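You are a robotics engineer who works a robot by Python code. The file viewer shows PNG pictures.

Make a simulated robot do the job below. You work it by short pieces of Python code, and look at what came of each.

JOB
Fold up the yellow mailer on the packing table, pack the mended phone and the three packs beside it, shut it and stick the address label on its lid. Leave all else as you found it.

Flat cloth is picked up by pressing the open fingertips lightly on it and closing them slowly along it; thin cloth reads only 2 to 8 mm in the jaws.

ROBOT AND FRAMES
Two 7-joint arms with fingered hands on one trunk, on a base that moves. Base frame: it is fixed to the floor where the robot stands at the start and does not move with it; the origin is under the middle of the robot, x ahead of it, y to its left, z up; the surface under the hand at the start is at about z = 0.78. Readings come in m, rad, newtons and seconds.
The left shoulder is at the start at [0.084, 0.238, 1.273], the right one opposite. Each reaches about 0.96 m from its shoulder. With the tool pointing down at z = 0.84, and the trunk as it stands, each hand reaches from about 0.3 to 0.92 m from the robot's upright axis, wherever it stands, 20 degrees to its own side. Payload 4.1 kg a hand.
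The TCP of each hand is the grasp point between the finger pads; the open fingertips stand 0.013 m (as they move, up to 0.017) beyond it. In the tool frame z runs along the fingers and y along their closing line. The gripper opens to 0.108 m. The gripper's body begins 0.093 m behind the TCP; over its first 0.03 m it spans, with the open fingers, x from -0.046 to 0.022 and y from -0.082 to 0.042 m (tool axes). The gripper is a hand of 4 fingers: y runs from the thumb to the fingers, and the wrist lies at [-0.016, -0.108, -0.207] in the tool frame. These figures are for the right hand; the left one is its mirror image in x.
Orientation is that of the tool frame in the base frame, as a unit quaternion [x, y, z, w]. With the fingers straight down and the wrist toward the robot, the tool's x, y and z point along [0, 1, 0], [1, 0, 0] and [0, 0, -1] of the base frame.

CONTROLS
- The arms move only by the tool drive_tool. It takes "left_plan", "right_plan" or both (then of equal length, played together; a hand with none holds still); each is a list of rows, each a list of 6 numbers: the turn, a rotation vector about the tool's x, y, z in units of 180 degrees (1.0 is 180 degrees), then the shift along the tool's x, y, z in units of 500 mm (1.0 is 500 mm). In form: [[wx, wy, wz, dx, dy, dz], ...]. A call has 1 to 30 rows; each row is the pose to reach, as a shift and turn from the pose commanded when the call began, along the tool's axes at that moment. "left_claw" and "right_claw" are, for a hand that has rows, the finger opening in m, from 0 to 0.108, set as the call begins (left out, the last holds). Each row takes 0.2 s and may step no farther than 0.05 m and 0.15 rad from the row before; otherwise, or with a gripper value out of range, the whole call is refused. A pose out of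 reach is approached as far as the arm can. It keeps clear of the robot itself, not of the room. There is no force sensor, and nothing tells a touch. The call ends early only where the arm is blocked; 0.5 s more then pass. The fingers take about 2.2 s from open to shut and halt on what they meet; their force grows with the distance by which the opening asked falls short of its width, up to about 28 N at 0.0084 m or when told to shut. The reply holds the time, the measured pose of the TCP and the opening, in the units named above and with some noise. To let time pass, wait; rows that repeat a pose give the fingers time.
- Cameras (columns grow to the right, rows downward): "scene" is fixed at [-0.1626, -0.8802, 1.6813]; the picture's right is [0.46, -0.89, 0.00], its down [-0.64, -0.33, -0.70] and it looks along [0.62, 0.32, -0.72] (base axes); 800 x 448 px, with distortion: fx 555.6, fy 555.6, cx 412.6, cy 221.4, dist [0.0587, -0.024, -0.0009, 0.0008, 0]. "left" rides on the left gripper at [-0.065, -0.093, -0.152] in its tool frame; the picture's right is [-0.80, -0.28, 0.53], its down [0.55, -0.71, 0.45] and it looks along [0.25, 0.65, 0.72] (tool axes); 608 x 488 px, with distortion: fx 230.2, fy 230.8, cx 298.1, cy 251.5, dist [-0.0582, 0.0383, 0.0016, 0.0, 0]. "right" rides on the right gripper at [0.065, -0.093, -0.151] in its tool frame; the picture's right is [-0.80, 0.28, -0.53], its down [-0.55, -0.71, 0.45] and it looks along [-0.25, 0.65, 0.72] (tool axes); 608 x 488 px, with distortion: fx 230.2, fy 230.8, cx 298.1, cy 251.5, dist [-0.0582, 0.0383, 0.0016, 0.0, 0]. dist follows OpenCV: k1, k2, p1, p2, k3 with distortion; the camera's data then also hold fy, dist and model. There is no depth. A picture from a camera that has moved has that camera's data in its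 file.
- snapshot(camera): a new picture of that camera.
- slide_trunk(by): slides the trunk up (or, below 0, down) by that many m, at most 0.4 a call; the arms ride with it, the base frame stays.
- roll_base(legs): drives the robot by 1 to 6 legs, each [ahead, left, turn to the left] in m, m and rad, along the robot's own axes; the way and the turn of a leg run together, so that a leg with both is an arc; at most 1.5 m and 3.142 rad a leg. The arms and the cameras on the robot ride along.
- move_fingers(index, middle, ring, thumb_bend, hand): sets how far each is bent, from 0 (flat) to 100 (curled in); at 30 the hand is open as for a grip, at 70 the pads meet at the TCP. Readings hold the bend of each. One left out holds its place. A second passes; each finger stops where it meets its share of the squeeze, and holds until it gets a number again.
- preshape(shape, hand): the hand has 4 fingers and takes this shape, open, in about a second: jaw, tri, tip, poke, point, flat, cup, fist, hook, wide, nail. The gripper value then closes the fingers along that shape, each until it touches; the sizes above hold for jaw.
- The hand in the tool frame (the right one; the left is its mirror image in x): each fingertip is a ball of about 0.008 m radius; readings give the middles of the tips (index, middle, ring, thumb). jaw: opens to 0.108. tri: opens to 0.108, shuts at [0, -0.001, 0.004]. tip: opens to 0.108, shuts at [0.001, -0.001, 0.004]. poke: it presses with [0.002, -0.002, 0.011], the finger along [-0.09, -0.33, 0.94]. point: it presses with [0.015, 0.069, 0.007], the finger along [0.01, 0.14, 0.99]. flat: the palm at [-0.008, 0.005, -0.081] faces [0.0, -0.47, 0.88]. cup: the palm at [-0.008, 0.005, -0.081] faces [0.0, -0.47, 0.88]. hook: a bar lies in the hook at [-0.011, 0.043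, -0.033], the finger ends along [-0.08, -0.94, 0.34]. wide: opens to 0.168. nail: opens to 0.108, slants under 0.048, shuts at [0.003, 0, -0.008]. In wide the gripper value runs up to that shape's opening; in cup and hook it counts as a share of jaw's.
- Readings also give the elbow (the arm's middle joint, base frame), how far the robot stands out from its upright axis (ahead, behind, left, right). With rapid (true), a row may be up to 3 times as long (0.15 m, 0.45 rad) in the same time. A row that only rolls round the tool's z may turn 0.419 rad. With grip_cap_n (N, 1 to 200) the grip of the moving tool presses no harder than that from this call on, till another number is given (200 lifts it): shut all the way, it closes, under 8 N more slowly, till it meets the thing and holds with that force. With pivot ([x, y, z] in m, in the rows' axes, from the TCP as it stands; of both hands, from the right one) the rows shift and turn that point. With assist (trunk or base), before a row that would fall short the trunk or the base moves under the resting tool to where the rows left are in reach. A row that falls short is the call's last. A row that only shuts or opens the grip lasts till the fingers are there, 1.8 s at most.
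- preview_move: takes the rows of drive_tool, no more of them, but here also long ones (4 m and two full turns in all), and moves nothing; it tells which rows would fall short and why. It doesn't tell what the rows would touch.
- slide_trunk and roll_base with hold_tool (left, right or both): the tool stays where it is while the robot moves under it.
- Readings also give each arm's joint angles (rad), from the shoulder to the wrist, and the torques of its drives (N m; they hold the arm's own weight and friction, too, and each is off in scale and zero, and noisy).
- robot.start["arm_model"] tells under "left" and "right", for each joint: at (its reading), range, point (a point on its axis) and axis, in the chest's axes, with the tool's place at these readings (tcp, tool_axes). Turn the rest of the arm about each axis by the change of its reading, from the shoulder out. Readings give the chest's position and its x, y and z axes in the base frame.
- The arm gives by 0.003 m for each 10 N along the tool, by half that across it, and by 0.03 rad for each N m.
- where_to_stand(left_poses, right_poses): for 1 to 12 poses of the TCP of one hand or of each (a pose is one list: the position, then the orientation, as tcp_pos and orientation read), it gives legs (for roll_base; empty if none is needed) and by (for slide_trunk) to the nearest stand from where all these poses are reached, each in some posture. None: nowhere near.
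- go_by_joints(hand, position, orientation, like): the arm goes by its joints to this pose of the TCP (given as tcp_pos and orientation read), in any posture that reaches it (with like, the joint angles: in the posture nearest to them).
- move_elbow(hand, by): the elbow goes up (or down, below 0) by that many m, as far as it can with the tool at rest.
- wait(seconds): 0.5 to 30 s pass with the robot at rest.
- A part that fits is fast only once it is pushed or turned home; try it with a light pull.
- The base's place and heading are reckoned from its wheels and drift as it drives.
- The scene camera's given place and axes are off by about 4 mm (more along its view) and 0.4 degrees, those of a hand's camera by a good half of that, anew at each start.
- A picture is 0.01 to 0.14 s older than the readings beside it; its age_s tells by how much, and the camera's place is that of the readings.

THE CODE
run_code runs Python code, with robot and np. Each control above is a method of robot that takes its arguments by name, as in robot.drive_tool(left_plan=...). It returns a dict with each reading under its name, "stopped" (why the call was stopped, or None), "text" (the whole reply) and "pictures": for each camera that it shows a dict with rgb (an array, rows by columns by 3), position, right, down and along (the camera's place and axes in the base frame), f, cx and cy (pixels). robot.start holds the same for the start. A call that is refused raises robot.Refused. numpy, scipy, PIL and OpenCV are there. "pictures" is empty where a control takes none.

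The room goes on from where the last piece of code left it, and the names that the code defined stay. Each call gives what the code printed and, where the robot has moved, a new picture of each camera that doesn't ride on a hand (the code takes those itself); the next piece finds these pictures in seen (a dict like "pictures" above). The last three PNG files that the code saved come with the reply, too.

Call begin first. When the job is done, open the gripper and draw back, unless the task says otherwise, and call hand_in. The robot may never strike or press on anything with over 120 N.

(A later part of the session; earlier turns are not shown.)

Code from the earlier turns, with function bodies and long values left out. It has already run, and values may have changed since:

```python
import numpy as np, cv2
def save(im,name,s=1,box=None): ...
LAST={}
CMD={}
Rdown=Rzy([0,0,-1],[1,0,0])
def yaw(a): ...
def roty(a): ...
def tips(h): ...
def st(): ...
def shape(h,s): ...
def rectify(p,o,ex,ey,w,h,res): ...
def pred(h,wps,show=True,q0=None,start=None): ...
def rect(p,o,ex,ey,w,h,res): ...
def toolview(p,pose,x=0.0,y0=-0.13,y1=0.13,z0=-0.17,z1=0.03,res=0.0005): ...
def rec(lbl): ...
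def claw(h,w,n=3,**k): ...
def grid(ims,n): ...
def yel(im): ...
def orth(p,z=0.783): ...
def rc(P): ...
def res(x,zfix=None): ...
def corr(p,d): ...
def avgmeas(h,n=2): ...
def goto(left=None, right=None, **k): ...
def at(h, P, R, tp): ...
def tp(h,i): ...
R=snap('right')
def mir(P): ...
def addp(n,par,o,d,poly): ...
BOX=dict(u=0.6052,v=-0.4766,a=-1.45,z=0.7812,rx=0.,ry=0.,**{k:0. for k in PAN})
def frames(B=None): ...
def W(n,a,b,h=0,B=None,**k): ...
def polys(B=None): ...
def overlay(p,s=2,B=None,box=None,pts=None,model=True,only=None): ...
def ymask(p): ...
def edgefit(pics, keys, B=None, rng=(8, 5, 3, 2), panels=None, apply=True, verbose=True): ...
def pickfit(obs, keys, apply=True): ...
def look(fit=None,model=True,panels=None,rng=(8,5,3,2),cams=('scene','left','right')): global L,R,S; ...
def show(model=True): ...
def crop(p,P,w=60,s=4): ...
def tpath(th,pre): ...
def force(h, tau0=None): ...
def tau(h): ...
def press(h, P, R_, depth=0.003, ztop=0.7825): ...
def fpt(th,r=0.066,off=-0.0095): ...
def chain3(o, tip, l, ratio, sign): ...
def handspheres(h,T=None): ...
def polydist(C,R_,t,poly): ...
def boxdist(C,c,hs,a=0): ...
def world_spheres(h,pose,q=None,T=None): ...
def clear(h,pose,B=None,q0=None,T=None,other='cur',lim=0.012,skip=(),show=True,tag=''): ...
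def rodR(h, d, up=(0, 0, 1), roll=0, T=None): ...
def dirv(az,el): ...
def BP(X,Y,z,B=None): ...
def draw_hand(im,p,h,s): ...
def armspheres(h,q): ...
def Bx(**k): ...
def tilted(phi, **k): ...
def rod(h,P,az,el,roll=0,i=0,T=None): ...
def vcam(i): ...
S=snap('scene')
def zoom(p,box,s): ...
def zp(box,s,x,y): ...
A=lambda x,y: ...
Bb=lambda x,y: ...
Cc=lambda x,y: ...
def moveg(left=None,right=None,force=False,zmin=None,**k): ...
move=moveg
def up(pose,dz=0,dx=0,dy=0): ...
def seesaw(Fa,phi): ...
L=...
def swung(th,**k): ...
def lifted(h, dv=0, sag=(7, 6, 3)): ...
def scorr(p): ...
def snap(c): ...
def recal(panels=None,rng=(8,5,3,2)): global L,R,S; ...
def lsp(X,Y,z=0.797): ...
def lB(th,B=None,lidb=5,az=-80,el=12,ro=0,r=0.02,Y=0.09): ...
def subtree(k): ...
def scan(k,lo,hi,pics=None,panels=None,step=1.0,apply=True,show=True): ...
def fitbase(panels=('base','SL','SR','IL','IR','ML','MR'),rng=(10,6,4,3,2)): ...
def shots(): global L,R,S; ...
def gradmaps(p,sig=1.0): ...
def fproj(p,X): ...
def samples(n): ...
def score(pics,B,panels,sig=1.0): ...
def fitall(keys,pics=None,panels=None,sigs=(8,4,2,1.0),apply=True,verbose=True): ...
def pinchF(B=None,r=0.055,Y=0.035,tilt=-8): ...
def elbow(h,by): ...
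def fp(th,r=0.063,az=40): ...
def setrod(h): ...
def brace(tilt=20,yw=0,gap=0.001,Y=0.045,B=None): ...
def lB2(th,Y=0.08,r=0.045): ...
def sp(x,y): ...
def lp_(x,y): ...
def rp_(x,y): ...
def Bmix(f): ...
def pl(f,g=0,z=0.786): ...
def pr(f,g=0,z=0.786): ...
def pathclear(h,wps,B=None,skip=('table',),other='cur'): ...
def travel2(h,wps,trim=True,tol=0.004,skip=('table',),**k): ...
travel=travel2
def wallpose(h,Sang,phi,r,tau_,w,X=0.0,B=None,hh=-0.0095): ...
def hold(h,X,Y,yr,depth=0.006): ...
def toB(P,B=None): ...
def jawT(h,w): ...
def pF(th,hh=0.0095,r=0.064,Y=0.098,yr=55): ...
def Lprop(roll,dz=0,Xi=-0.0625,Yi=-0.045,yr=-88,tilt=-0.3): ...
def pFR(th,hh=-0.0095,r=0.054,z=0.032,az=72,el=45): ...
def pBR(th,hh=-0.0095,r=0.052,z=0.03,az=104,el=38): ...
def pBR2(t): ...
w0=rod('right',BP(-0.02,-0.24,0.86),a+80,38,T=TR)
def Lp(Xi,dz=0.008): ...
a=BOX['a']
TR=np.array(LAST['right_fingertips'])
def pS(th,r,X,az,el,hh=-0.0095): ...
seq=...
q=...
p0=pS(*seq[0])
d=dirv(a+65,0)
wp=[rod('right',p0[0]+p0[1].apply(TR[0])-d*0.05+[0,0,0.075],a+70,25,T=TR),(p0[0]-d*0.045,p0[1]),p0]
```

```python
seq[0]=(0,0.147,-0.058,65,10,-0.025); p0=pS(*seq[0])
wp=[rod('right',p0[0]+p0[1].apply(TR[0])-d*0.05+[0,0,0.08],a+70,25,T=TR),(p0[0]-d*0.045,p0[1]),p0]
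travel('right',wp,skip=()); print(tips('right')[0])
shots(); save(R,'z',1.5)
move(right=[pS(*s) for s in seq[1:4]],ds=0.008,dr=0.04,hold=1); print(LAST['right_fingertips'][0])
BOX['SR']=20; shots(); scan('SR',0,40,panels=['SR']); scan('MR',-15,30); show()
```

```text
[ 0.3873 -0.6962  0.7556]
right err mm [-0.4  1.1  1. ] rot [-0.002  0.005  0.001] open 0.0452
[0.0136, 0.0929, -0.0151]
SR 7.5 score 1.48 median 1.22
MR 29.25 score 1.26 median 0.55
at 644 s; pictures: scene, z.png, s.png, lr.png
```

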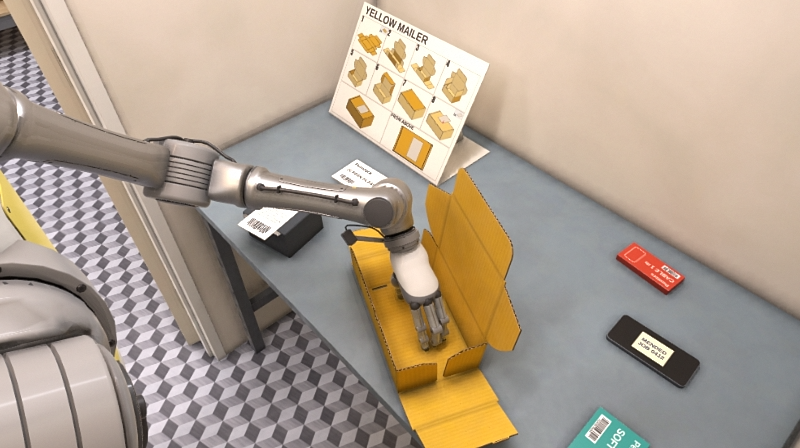

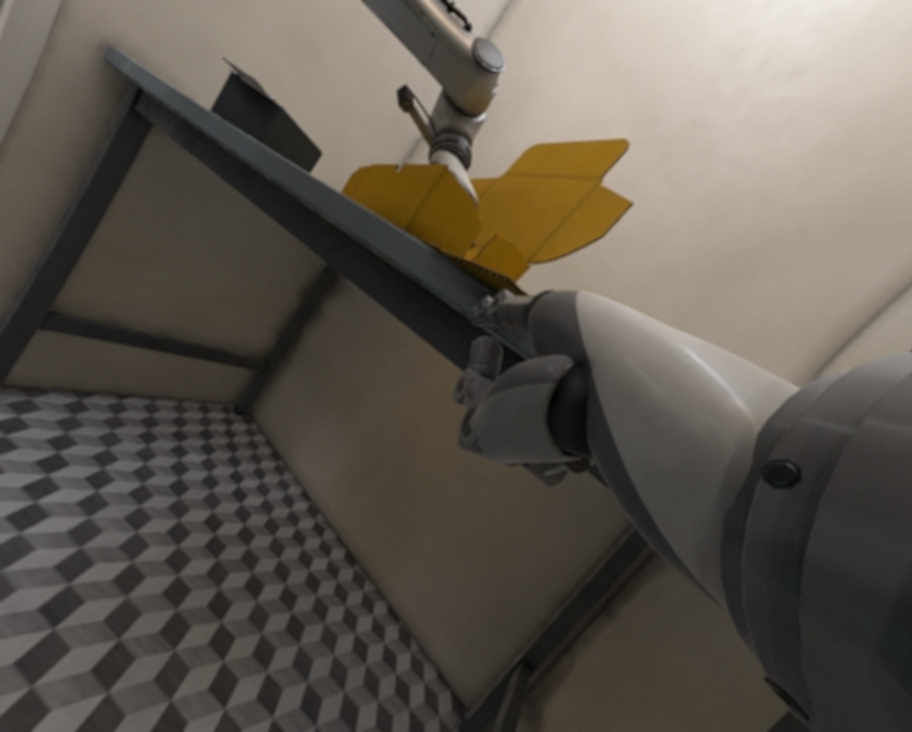

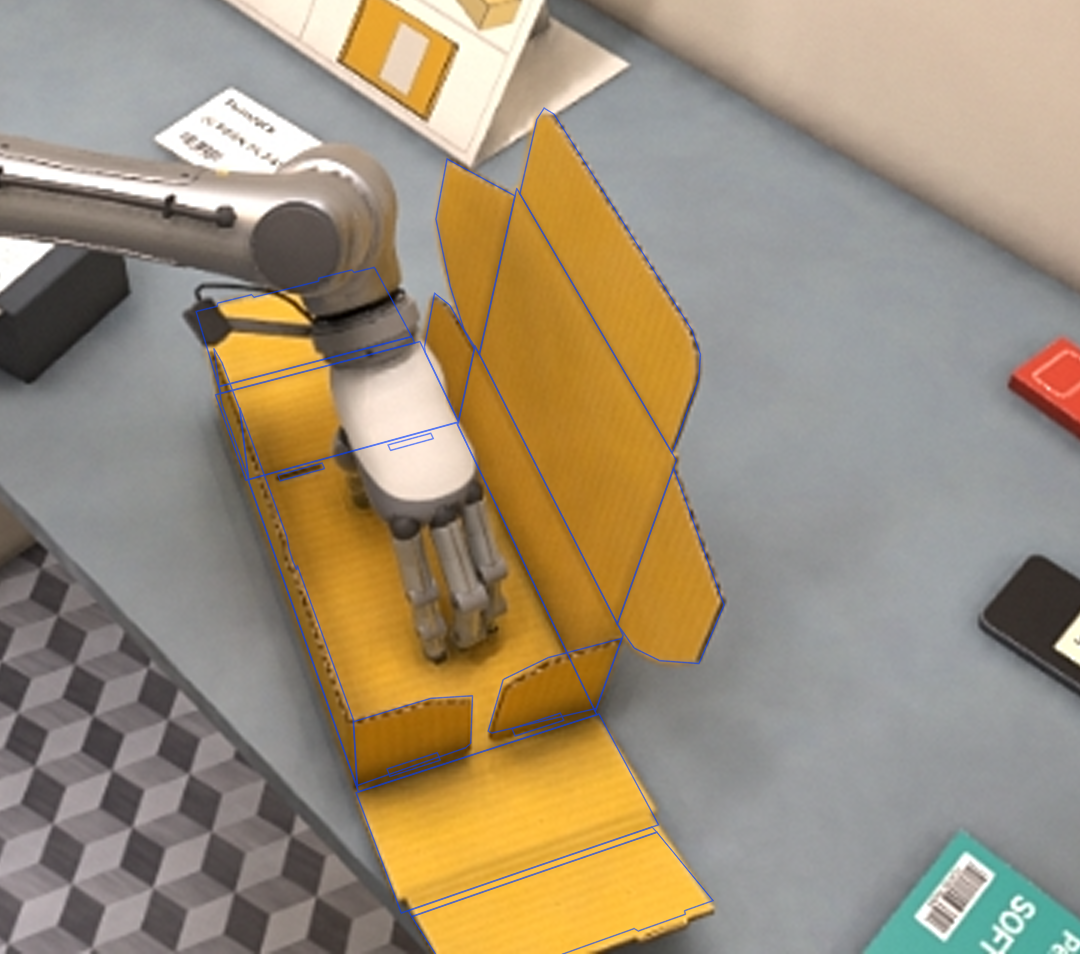

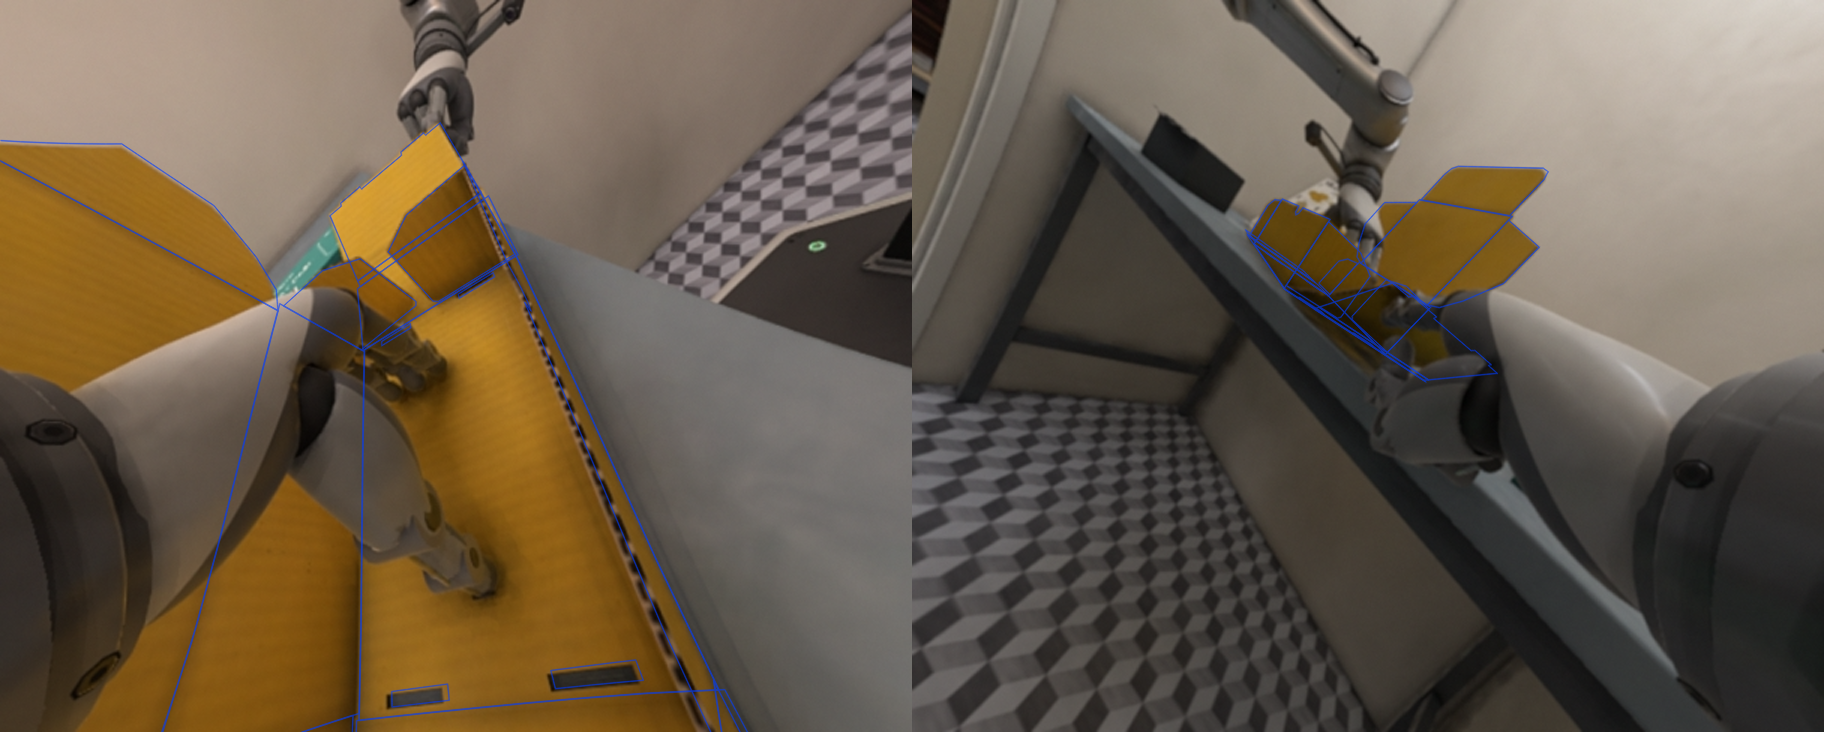

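```python
def fitside(s,pics=None,rngS=12,rngP=20,share=None,verbose=True):
    pics=pics or [S,L,R]; kS,kM,kI='S'+s,'M'+s,'I'+s; best=(-1,)
    S0=BOX[kS]; P0=BOX[kM]+BOX[kI]; sh=share if share is not None else 0.5
    for sig,stp,n1,n2 in ((4,3,rngS/3,rngP/3),(2,1,3,4),(1.0,0.5,3,4)):
        best=(-1,)
        for Sv in S0+np.arange(-n1,n1+0.01)*stp:
            for Pv in P0+np.arange(-n2,n2+0.01)*stp:
                sc=score(pics,Bx(**{kS:Sv,kM:Pv*sh,kI:Pv*(1-sh)}),[kS,kI],sig)
                if sc>best[0]: best=(sc,Sv,Pv)
        S0,P0=best[1:]
    BOX.update({kS:float(S0),kM:float(P0*sh),kI:float(P0*(1-sh))})
    if verbose: print(kS,round(S0,1),'phi',round(P0,1),'score %.2f'%best[0])
BOX.update(SR=13,MR=10,IR=10); fitside('R'); show()
print(toB(tips('right')[0]))
```

```text
SR 18.0 phi 7.0 score 1.85
[-0.0456 -0.2512  0.0427]
at 644 s; pictures: s.png, lr.png
```

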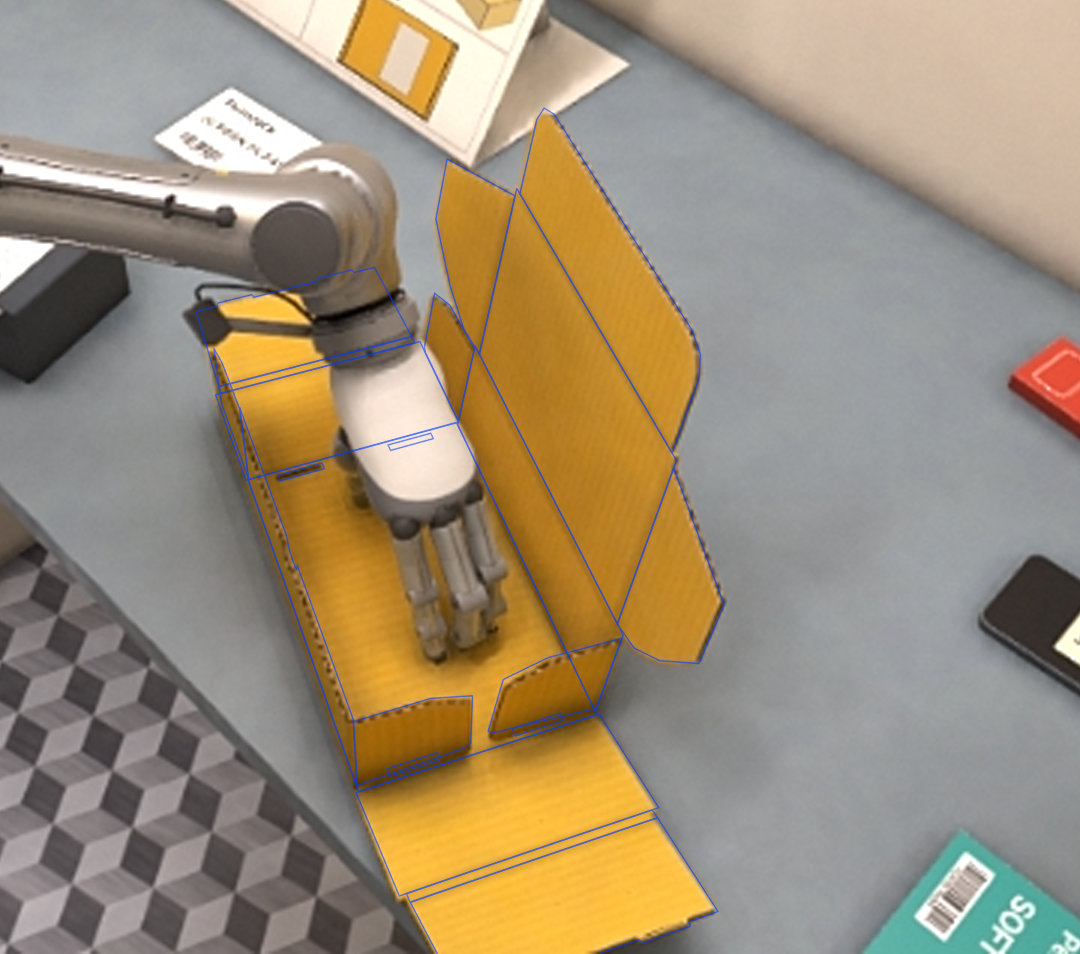

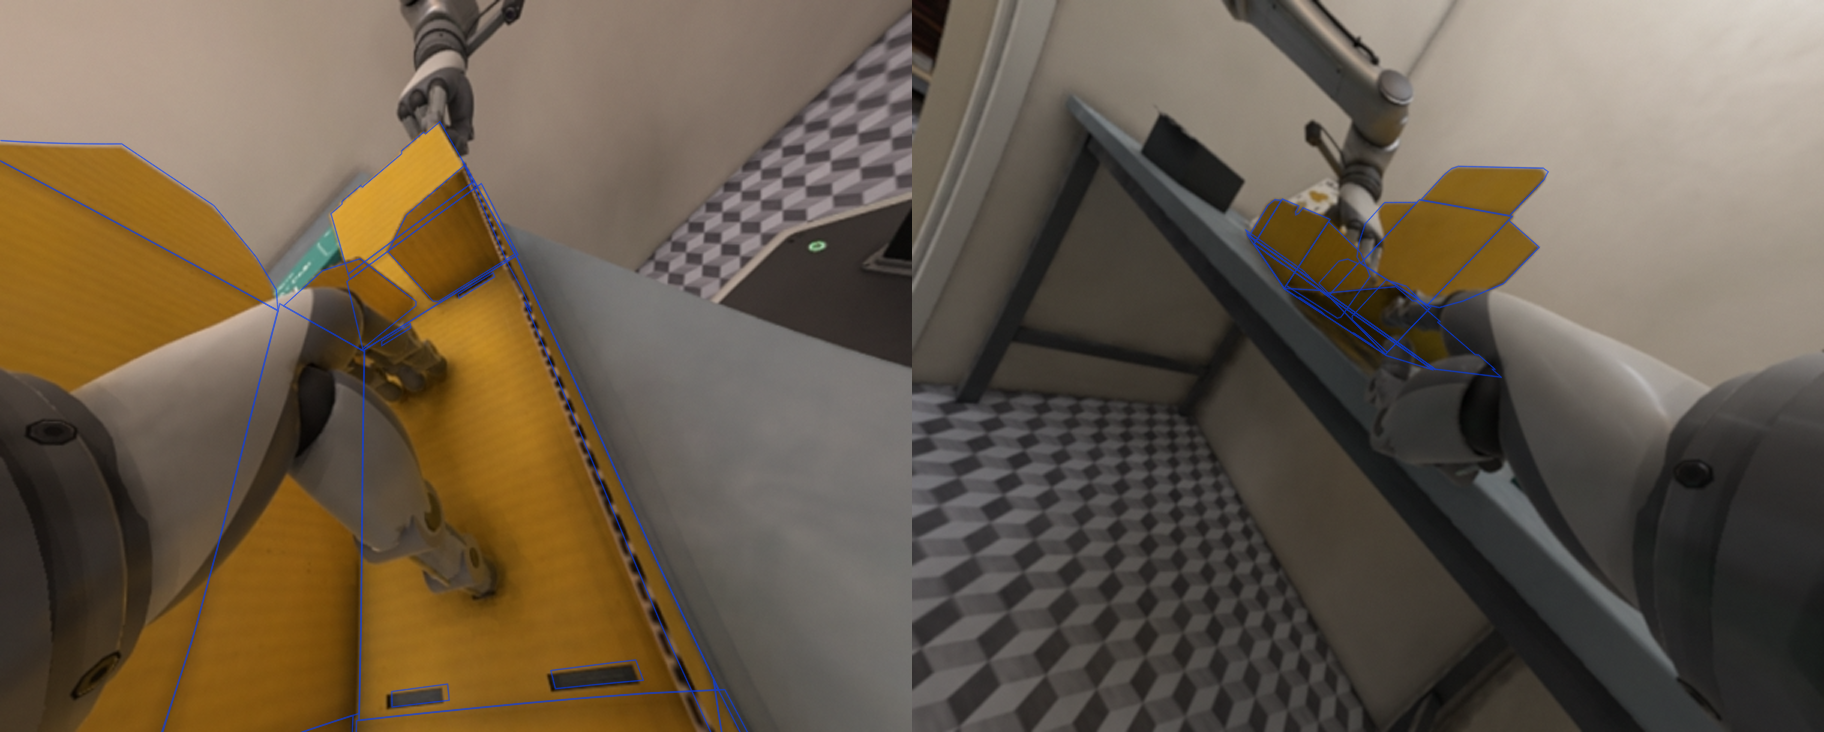

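```python
open('lib18.py','w').write('''
def fitside(s,pics=None,rngS=12,rngP=21,share=None,verbose=True):
    pics=pics or [S,L,R]; kS,kM,kI='S'+s,'M'+s,'I'+s; best=(-1,)
    S0=BOX[kS]; P0=BOX[kM]+BOX[kI]; sh=share if share is not None else 0.5
    for sig,stp,n1,n2 in ((4,3,rngS/3,rngP/3),(2,1,3,4),(1.0,0.5,3,4)):
        best=(-1,)
        for Sv in S0+np.arange(-n1,n1+0.01)*stp:
            for Pv in P0+np.arange(-n2,n2+0.01)*stp:
                sc=score(pics,Bx(**{kS:Sv,kM:Pv*sh,kI:Pv*(1-sh)}),[kS,kI],sig)
                if sc>best[0]: best=(sc,Sv,Pv)
        S0,P0=best[1:]
    BOX.update({kS:float(S0),kM:float(P0*sh),kI:float(P0*(1-sh))})
    if verbose: print(kS,round(S0,1),'phi',round(P0,1),'score %.2f'%best[0])
'''); exec(open('lib18.py').read())
BOX.update(MR=0,IR=0)
seq2=[(32,0.13,-0.03,75,18),(42,0.12,-0.018,80,20),(52,0.105,-0.008,82,21),(62,0.09,0,84,22),(72,0.075,0,85,22)]
for s in seq2: clear('right',pS(*s),Bx(SR=s[0]),lim=0.016,tag=str(s[:1]))
move(right=[pS(*s) for s in seq2],ds=0.008,dr=0.04,hold=1); print(LAST['right_fingertips'][0])
BOX.update(SR=70,MR=0,IR=0); shots(); fitside('R'); 
move(right=[pS(t,0.068,0,85,22) for t in (78,84,89)],ds=0.006,dr=0.04,hold=2); print(LAST['right_fingertips'][0],toB(tips('right')[0]))
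BOX.update(SR=88); shots(); fitside('R'); fitall(['u','v','a','F','B'],sigs=(2,1.0)); show()
```

```text
(32,) right ik 0.000 marg 0.78 elb [-0.04 -0.79  1.01] | IR-indexM -0
(42,) right ik 0.000 marg 0.76 elb [-0.01 -0.81  1.02] | IR-indexM 2
(52,) right ik 0.000 marg 0.76 elb [ 0.01 -0.81  1.01] | IR-indexD 2, MR-indexD 13
(62,) right ik 0.000 marg 0.78 elb [ 0.03 -0.82  1.01] | IR-indexD 2, MR-indexD 3, SR-indexD 6
(72,) right ik 0.000 marg 0.80 elb [ 0.04 -0.81  1.01] | SR-indexD 2, MR-indexD 3, IR-indexD 6
right err mm [-1.7  1.8  1.4] rot [ 0.011 -0.003  0.004] open 0.0484
[0.014, 0.0992, -0.0209]
SR 68.0 phi 17.5 score 1.36
right err mm [-0.2  1.1  1.4] rot [ 0.005 -0.003  0.006] open 0.0502
[0.0141, 0.1019, -0.0244] [-0.0011 -0.1259  0.0807]
SR 80.5 phi 23.5 score 1.16
{'u': 0.5556, 'v': -0.4837, 'a': -25.4, 'F': 85.8, 'B': 82.4} score 1.08
at 655 s; pictures: scene, s.png, lr.png
```

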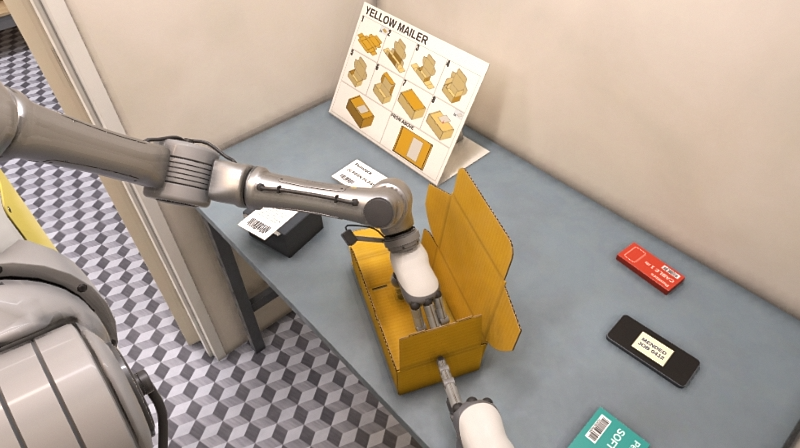

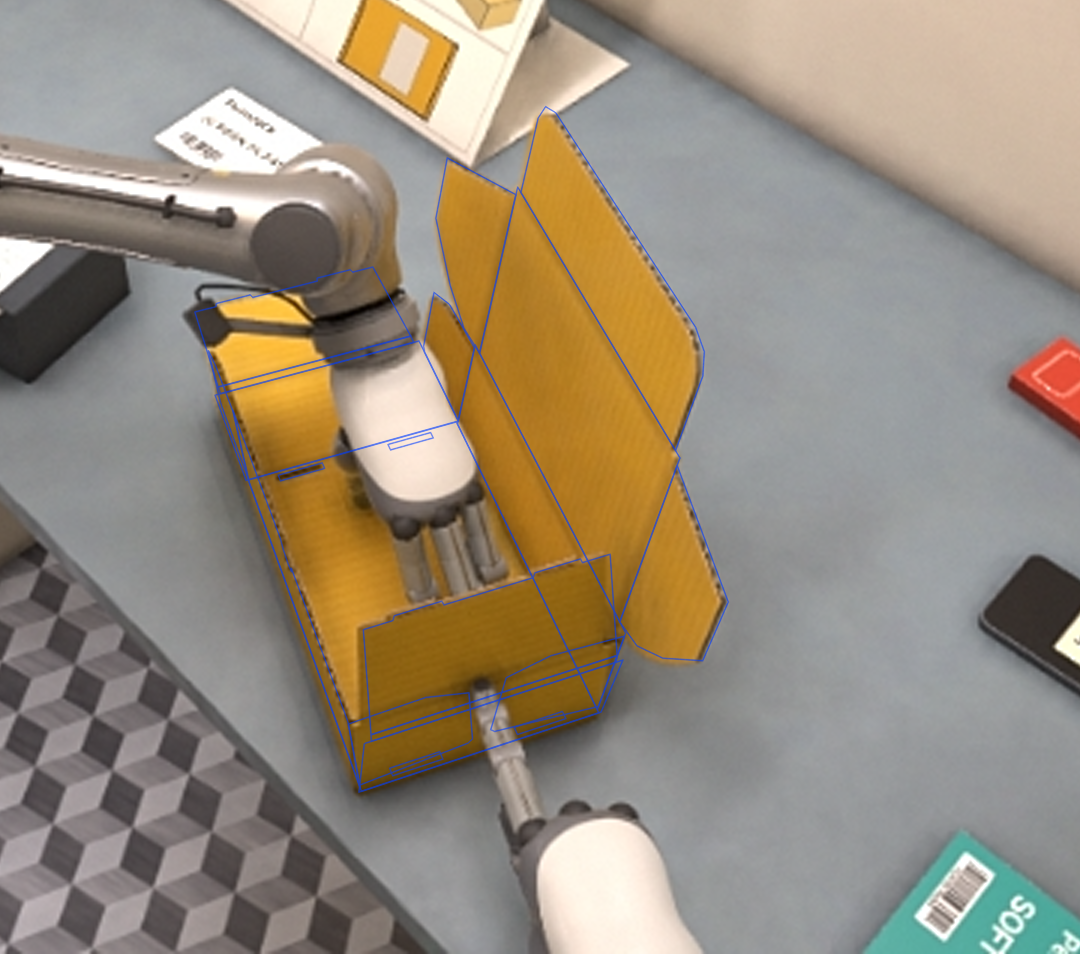

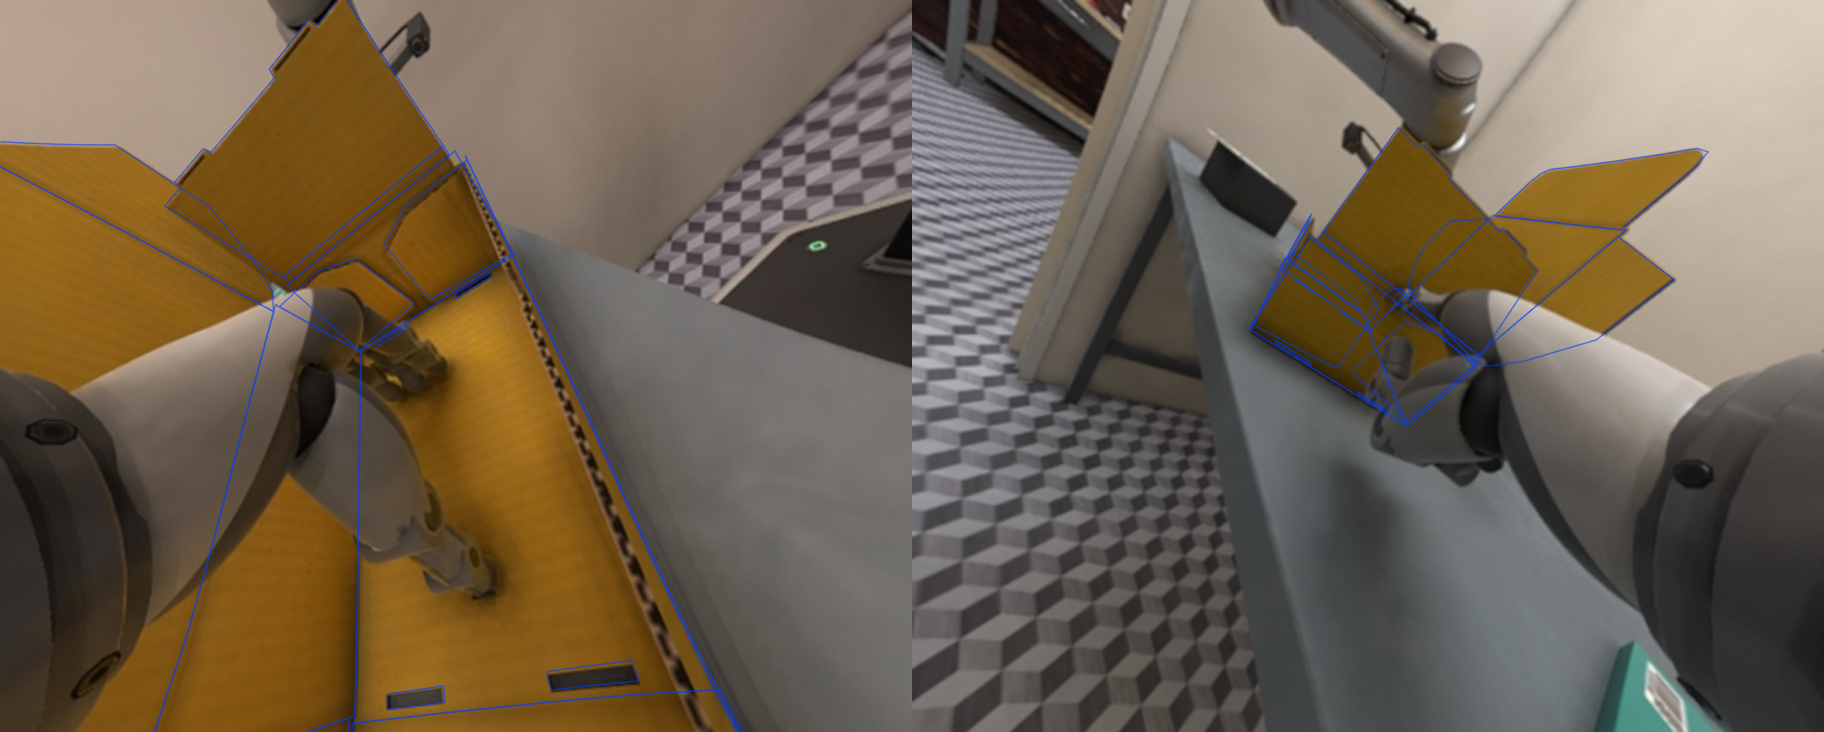

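```python
BOX.update(SR=90,MR=4,IR=4,a=-25.7,u=0.555,F=88.5); a=BOX['a']
move(right=[pS(t,0.062,0,85,24) for t in (80,65,50)],ds=0.012,hold=1)
Pt=tips('right')[0]; print(toB(Pt))
move(right=[up(CMD['right'],0.012,*(-dirv(a+90,0)[:2]*0.10))],ds=0.02,hold=2)
BOX.update(SR=58); shots(); fitside('R',rngS=15,rngP=12); fitall(['u','v','a','F','B'],sigs=(2,1.0)); a=BOX['a']; show(); st()
```

```text
right err mm [-1.7  1.7  3.1] rot [ 0.022 -0.009  0.004] open 0.0567
[-0.0021 -0.1618  0.0703]
right err mm [-1.1  1.2 -1.2] rot [-0.002  0.001  0.005] open 0.0531
SR 46.5 phi 17.0 score 1.94
{'u': 0.5556, 'v': -0.4837, 'a': -25.5, 'F': 85.8, 'B': 82.4} score 1.17
left [ 0.5579 -0.4716  0.7936] z [-0.   -0.03 -1.  ] y [-0.28 -0.96  0.03] open 0.1018 q [ 0.69  0.23 -0.93  1.3   1.25 -1.12 -1.04] elb [ 0.36 -0.14  1.07]
right [ 0.4095 -0.7939  0.7763] z [ 0.26  0.38 -0.89] y [0.48 0.75 0.45] open 0.0531 q [-0.23  0.55  0.17  1.6   1.7  -1.2  -1.52] elb [ 0.01 -0.85  1.03]
base [ 0.011 -0.41  -0.637] chestz 1.3518 t 660.7
at 662 s; pictures: scene, s.png, lr.png
```

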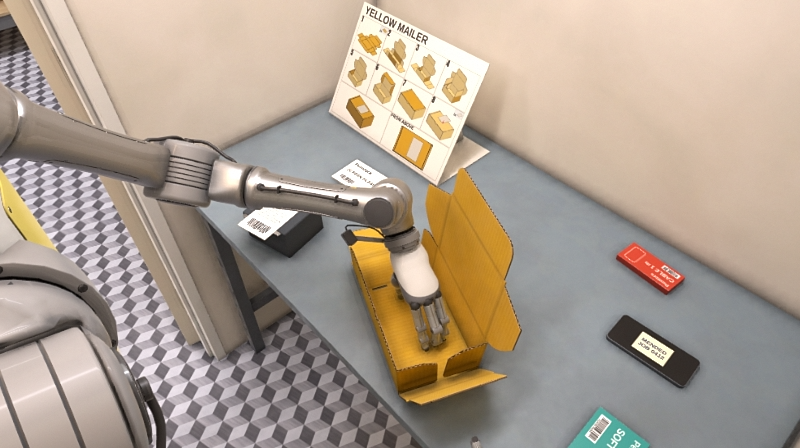

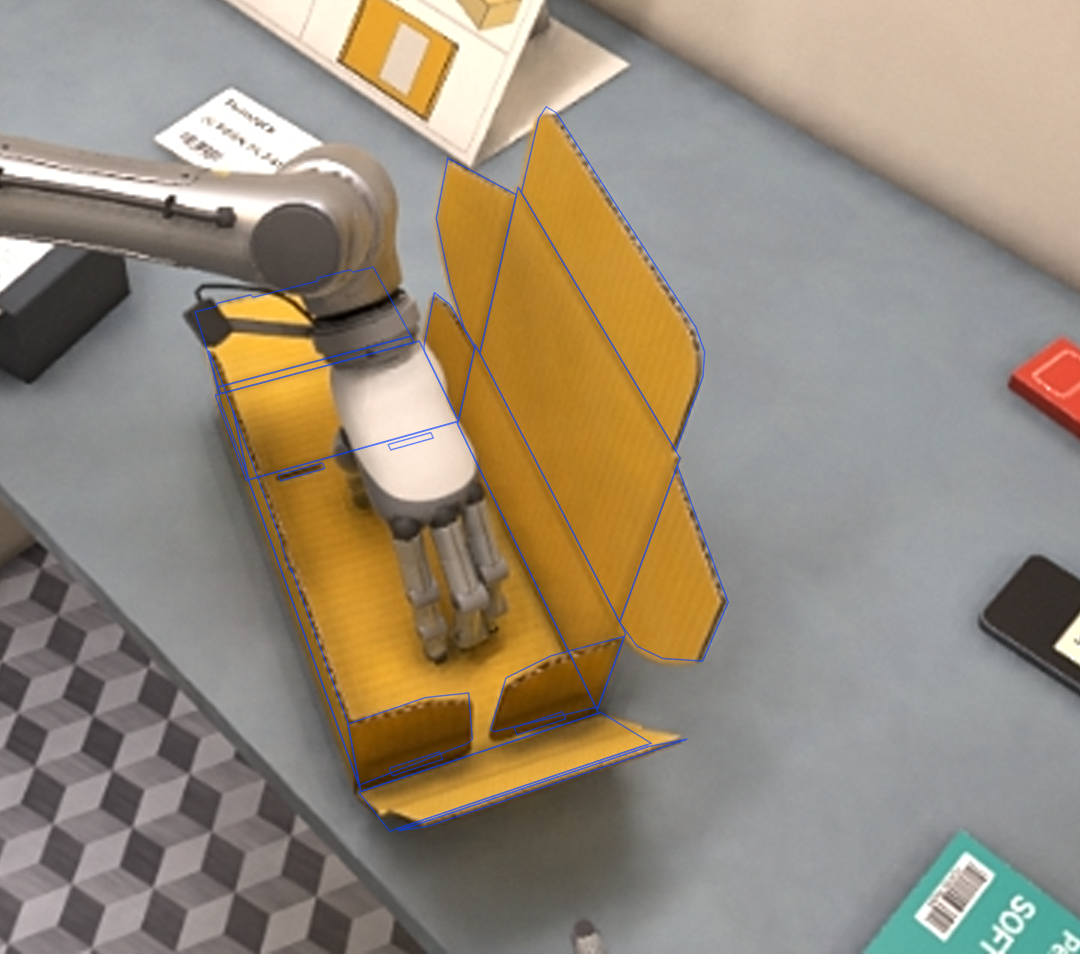

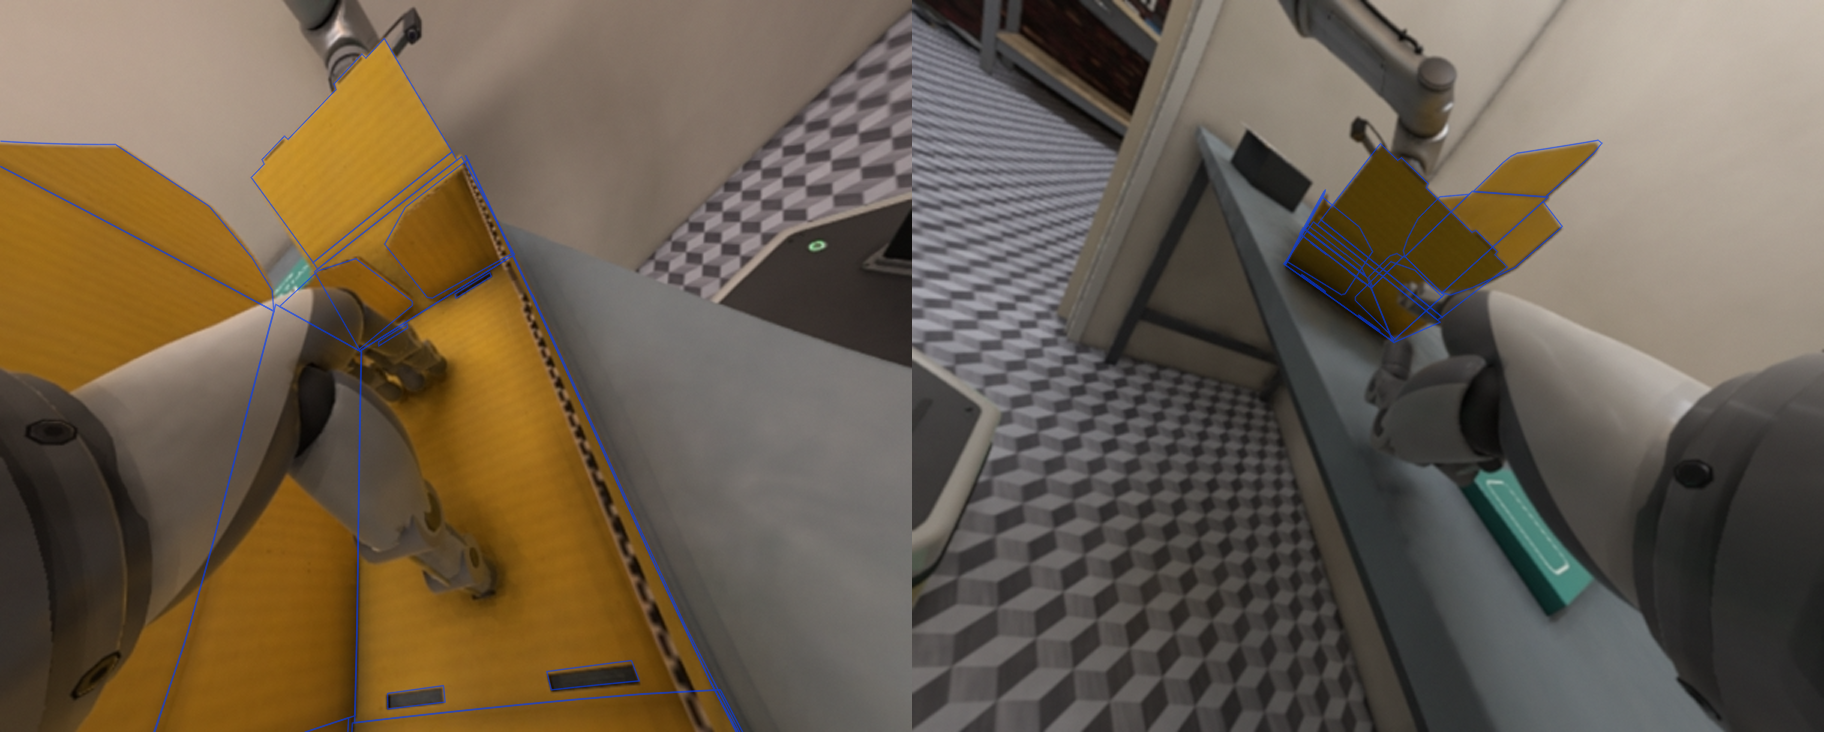

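```python
BOX.update(F=88.5,a=-25.7,u=0.555,SR=49,MR=7,IR=7); a=BOX['a']
Rj=yaw(a+90)*roty(-35)*Rdown
travel('right',[up(CMD['right'],0.03,*(-dirv(a+90,0)[:2]*0.02)),(BP(0.0,-0.305,0.875),yaw(a+84)*roty(-30)*Rdown)],trim=False)
shape('right','jaw'); JT={}
for w in (0.108,0.088,0.068,0.05,0.035,0.02,0.008,0.0,0.068):
    claw('right',w,4,grip_cap_n=200); JT.setdefault(w,np.array(LAST['right_fingertips'])); print(w,LAST['right_opening'],LAST['right_fingertips'],LAST['right_bend'])
move(left=up(CMD['left'],0.016),quiet=True)
travel('left',[(BP(-0.003,0.085,0.81),yaw(a-80)*Rdown)],trim=False,tol=0.002)
hold('left',-0.003,0.085,-80,0.0055); st()
```

```text
0.108 0.1066 [[0.0086, 0.0618, 0.0028], [-0.0101, 0.0612, 0.0043], [-0.0278, 0.0623, 0.001], [-0.007, -0.0609, 0.0018]] [31.0, 30.0, 30.0, 30.0]
0.088 0.0885 [[0.009, 0.051, 0.0039], [-0.01, 0.0516, 0.0047], [-0.0282, 0.0528, 0.001], [-0.0057, -0.0524, 0.0032]] [38.0, 37.0, 37.0, 37.0]
0.068 0.0672 [[0.0097, 0.0417, 0.0048], [-0.0102, 0.041, 0.0037], [-0.0282, 0.0425, 0.0004], [-0.0035, -0.0409, 0.0031]] [45.0, 45.0, 45.0, 45.0]
0.05 0.0484 [[0.0093, 0.0328, 0.0045], [-0.0094, 0.0329, 0.0038], [-0.0268, 0.0325, 0.0017], [-0.0021, -0.032, 0.0023]] [51.0, 51.0, 51.0, 52.0]
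0.035 0.0367 [[0.0086, 0.0237, 0.0039], [-0.0102, 0.025, 0.004], [-0.0267, 0.0247, 0.0008], [-0.0018, -0.0253, 0.0029]] [57.0, 57.0, 57.0, 56.0]
0.02 0.0202 [[0.0087, 0.018, 0.0046], [-0.0106, 0.0177, 0.0045], [-0.0265, 0.0189, 0.001], [-0.0011, -0.0184, 0.0035]] [63.0, 63.0, 62.0, 62.0]
0.008 0.0063 [[0.0097, 0.0108, 0.0037], [-0.0088, 0.0107, 0.0033], [-0.0276, 0.0123, 0.0014], [0.0007, -0.0109, 0.0027]] [67.0, 68.0, 66.0, 67.0]
0.0 0.0002 [[0.0091, 0.0063, 0.004], [-0.0106, -0.0055, -0.0012], [-0.026, 0.0048, 0.0019], [0.0026, 0.0008, 0.0005]] [68.0, 74.0, 71.0, 74.0]
0.068 0.068 [[0.0088, 0.0407, 0.0049], [-0.0095, 0.0421, 0.0041], [-0.0274, 0.0416, 0.0013], [-0.0035, -0.0418, 0.0032]] [45.0, 45.0, 45.0, 45.0]
hold force [-1.1  0.5 12.7] tips z [0.7917 0.7927 0.7953 0.7911]
left [ 0.5878 -0.4043  0.7942] z [-0.01 -0.03 -1.  ] y [-0.27 -0.96  0.03] open 0.1056 q [ 0.7   0.32 -0.87  1.26  1.34 -1.17 -1.16] elb [ 0.36 -0.11  1.08]
right [ 0.4198 -0.758   0.8736] z [ 0.26  0.42 -0.87] y [0.46 0.74 0.5 ] open 0.068 q [-0.28  0.59  0.2   1.92  1.7  -1.18 -1.25] elb [-0.01 -0.86  1.04]
base [ 0.011 -0.41  -0.637] chestz 1.3518 t 687.7
at 688 s; pictures: scene
```

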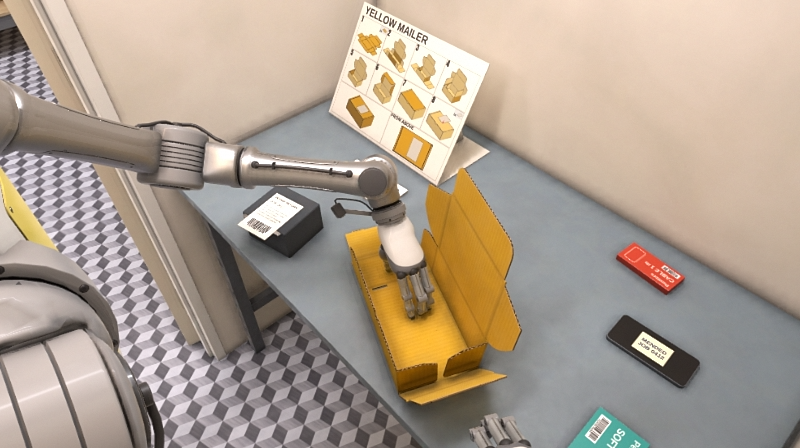

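```python
shots(); fitside('R',rngS=9,rngP=9); fitall(['u','v','a'],sigs=(2,1.0)); a=BOX['a']
def wp_(h,Sang,phi,r,ta,w,hh=-0.0090,X=0.0,sh=0.5):
    s='R' if h=='right' else 'L'; sg=1 if h=='right' else -1
    M_=min(phi*sh,90); B=Bx(**{'S'+s:Sang,'M'+s:M_,'I'+s:phi-M_})
    Pf=W('I'+s,r,X*sg,hh,B=B); R_=yaw(B['a']+90*sg)*roty(-ta)*Rdown
    T=jawT(h,w); return at(h,Pf,R_,T[1]),B,T
s1=[(50,14,0.048,35,0.068,-0.028),(55,14,0.048,35,0.068,-0.014),(68,16,0.048,35,0.068,-0.011),(80,18,0.05,35,0.068),(89,22,0.05,35,0.068),(90,33,0.052,35,0.068),(90,45,0.054,35,0.068)]
for s in s1:
    ps,B,T=wp_('right',*s); clear('right',ps,B,T=T,tag=str(s[:2]))
travel('right',[wp_('right',*s1[0])[0]],tol=0.002)
move(right=[wp_('right',*s)[0] for s in s1[1:]],ds=0.009,hold=2)
print(np.round(toB(tips('right')),4),LAST['right_opening'])
BOX.update(SR=89,MR=22,IR=22); shots(); fitside('R',rngS=9,rngP=15); show()
```

```text
SR 47.0 phi 17.0 score 1.83
{'u': 0.5548, 'v': -0.4843, 'a': -25.6} score 1.23
(50, 14) right ik 0.000 marg 0.71 elb [ 0.03 -0.84  1.03] | IR-ringM 12
(55, 14) right ik 0.000 marg 0.66 elb [ 0.03 -0.84  1.02] | IR-ringM -0
(68, 16) right ik 0.000 marg 0.59 elb [ 0.04 -0.83  1.02] | IR-ringM 2
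(80, 18) right ik 0.000 marg 0.56 elb [ 0.05 -0.83  1.01] | IR-middleD -0
(89, 22) right ik 0.000 marg 0.55 elb [ 0.06 -0.82  1.01] | IR-middleD -0
(90, 33) right ik 0.000 marg 0.56 elb [ 0.07 -0.81  1.01] | IR-middleD 0
(90, 45) right ik 0.000 marg 0.57 elb [ 0.08 -0.81  1.  ] | IR-middleD 0
right err mm [ 2.5 -3.7  0.2] rot [ 0.    -0.002 -0.   ] open 0.0692
[[-0.0153 -0.0856  0.1291]
 [ 0.0028 -0.0869  0.1294]
 [ 0.02   -0.0886  0.133 ]
 [-0.0029 -0.1551  0.0825]] 0.0692
SR 90.0 phi 43.5 score 1.49
at 696 s; pictures: scene, s.png, lr.png
```

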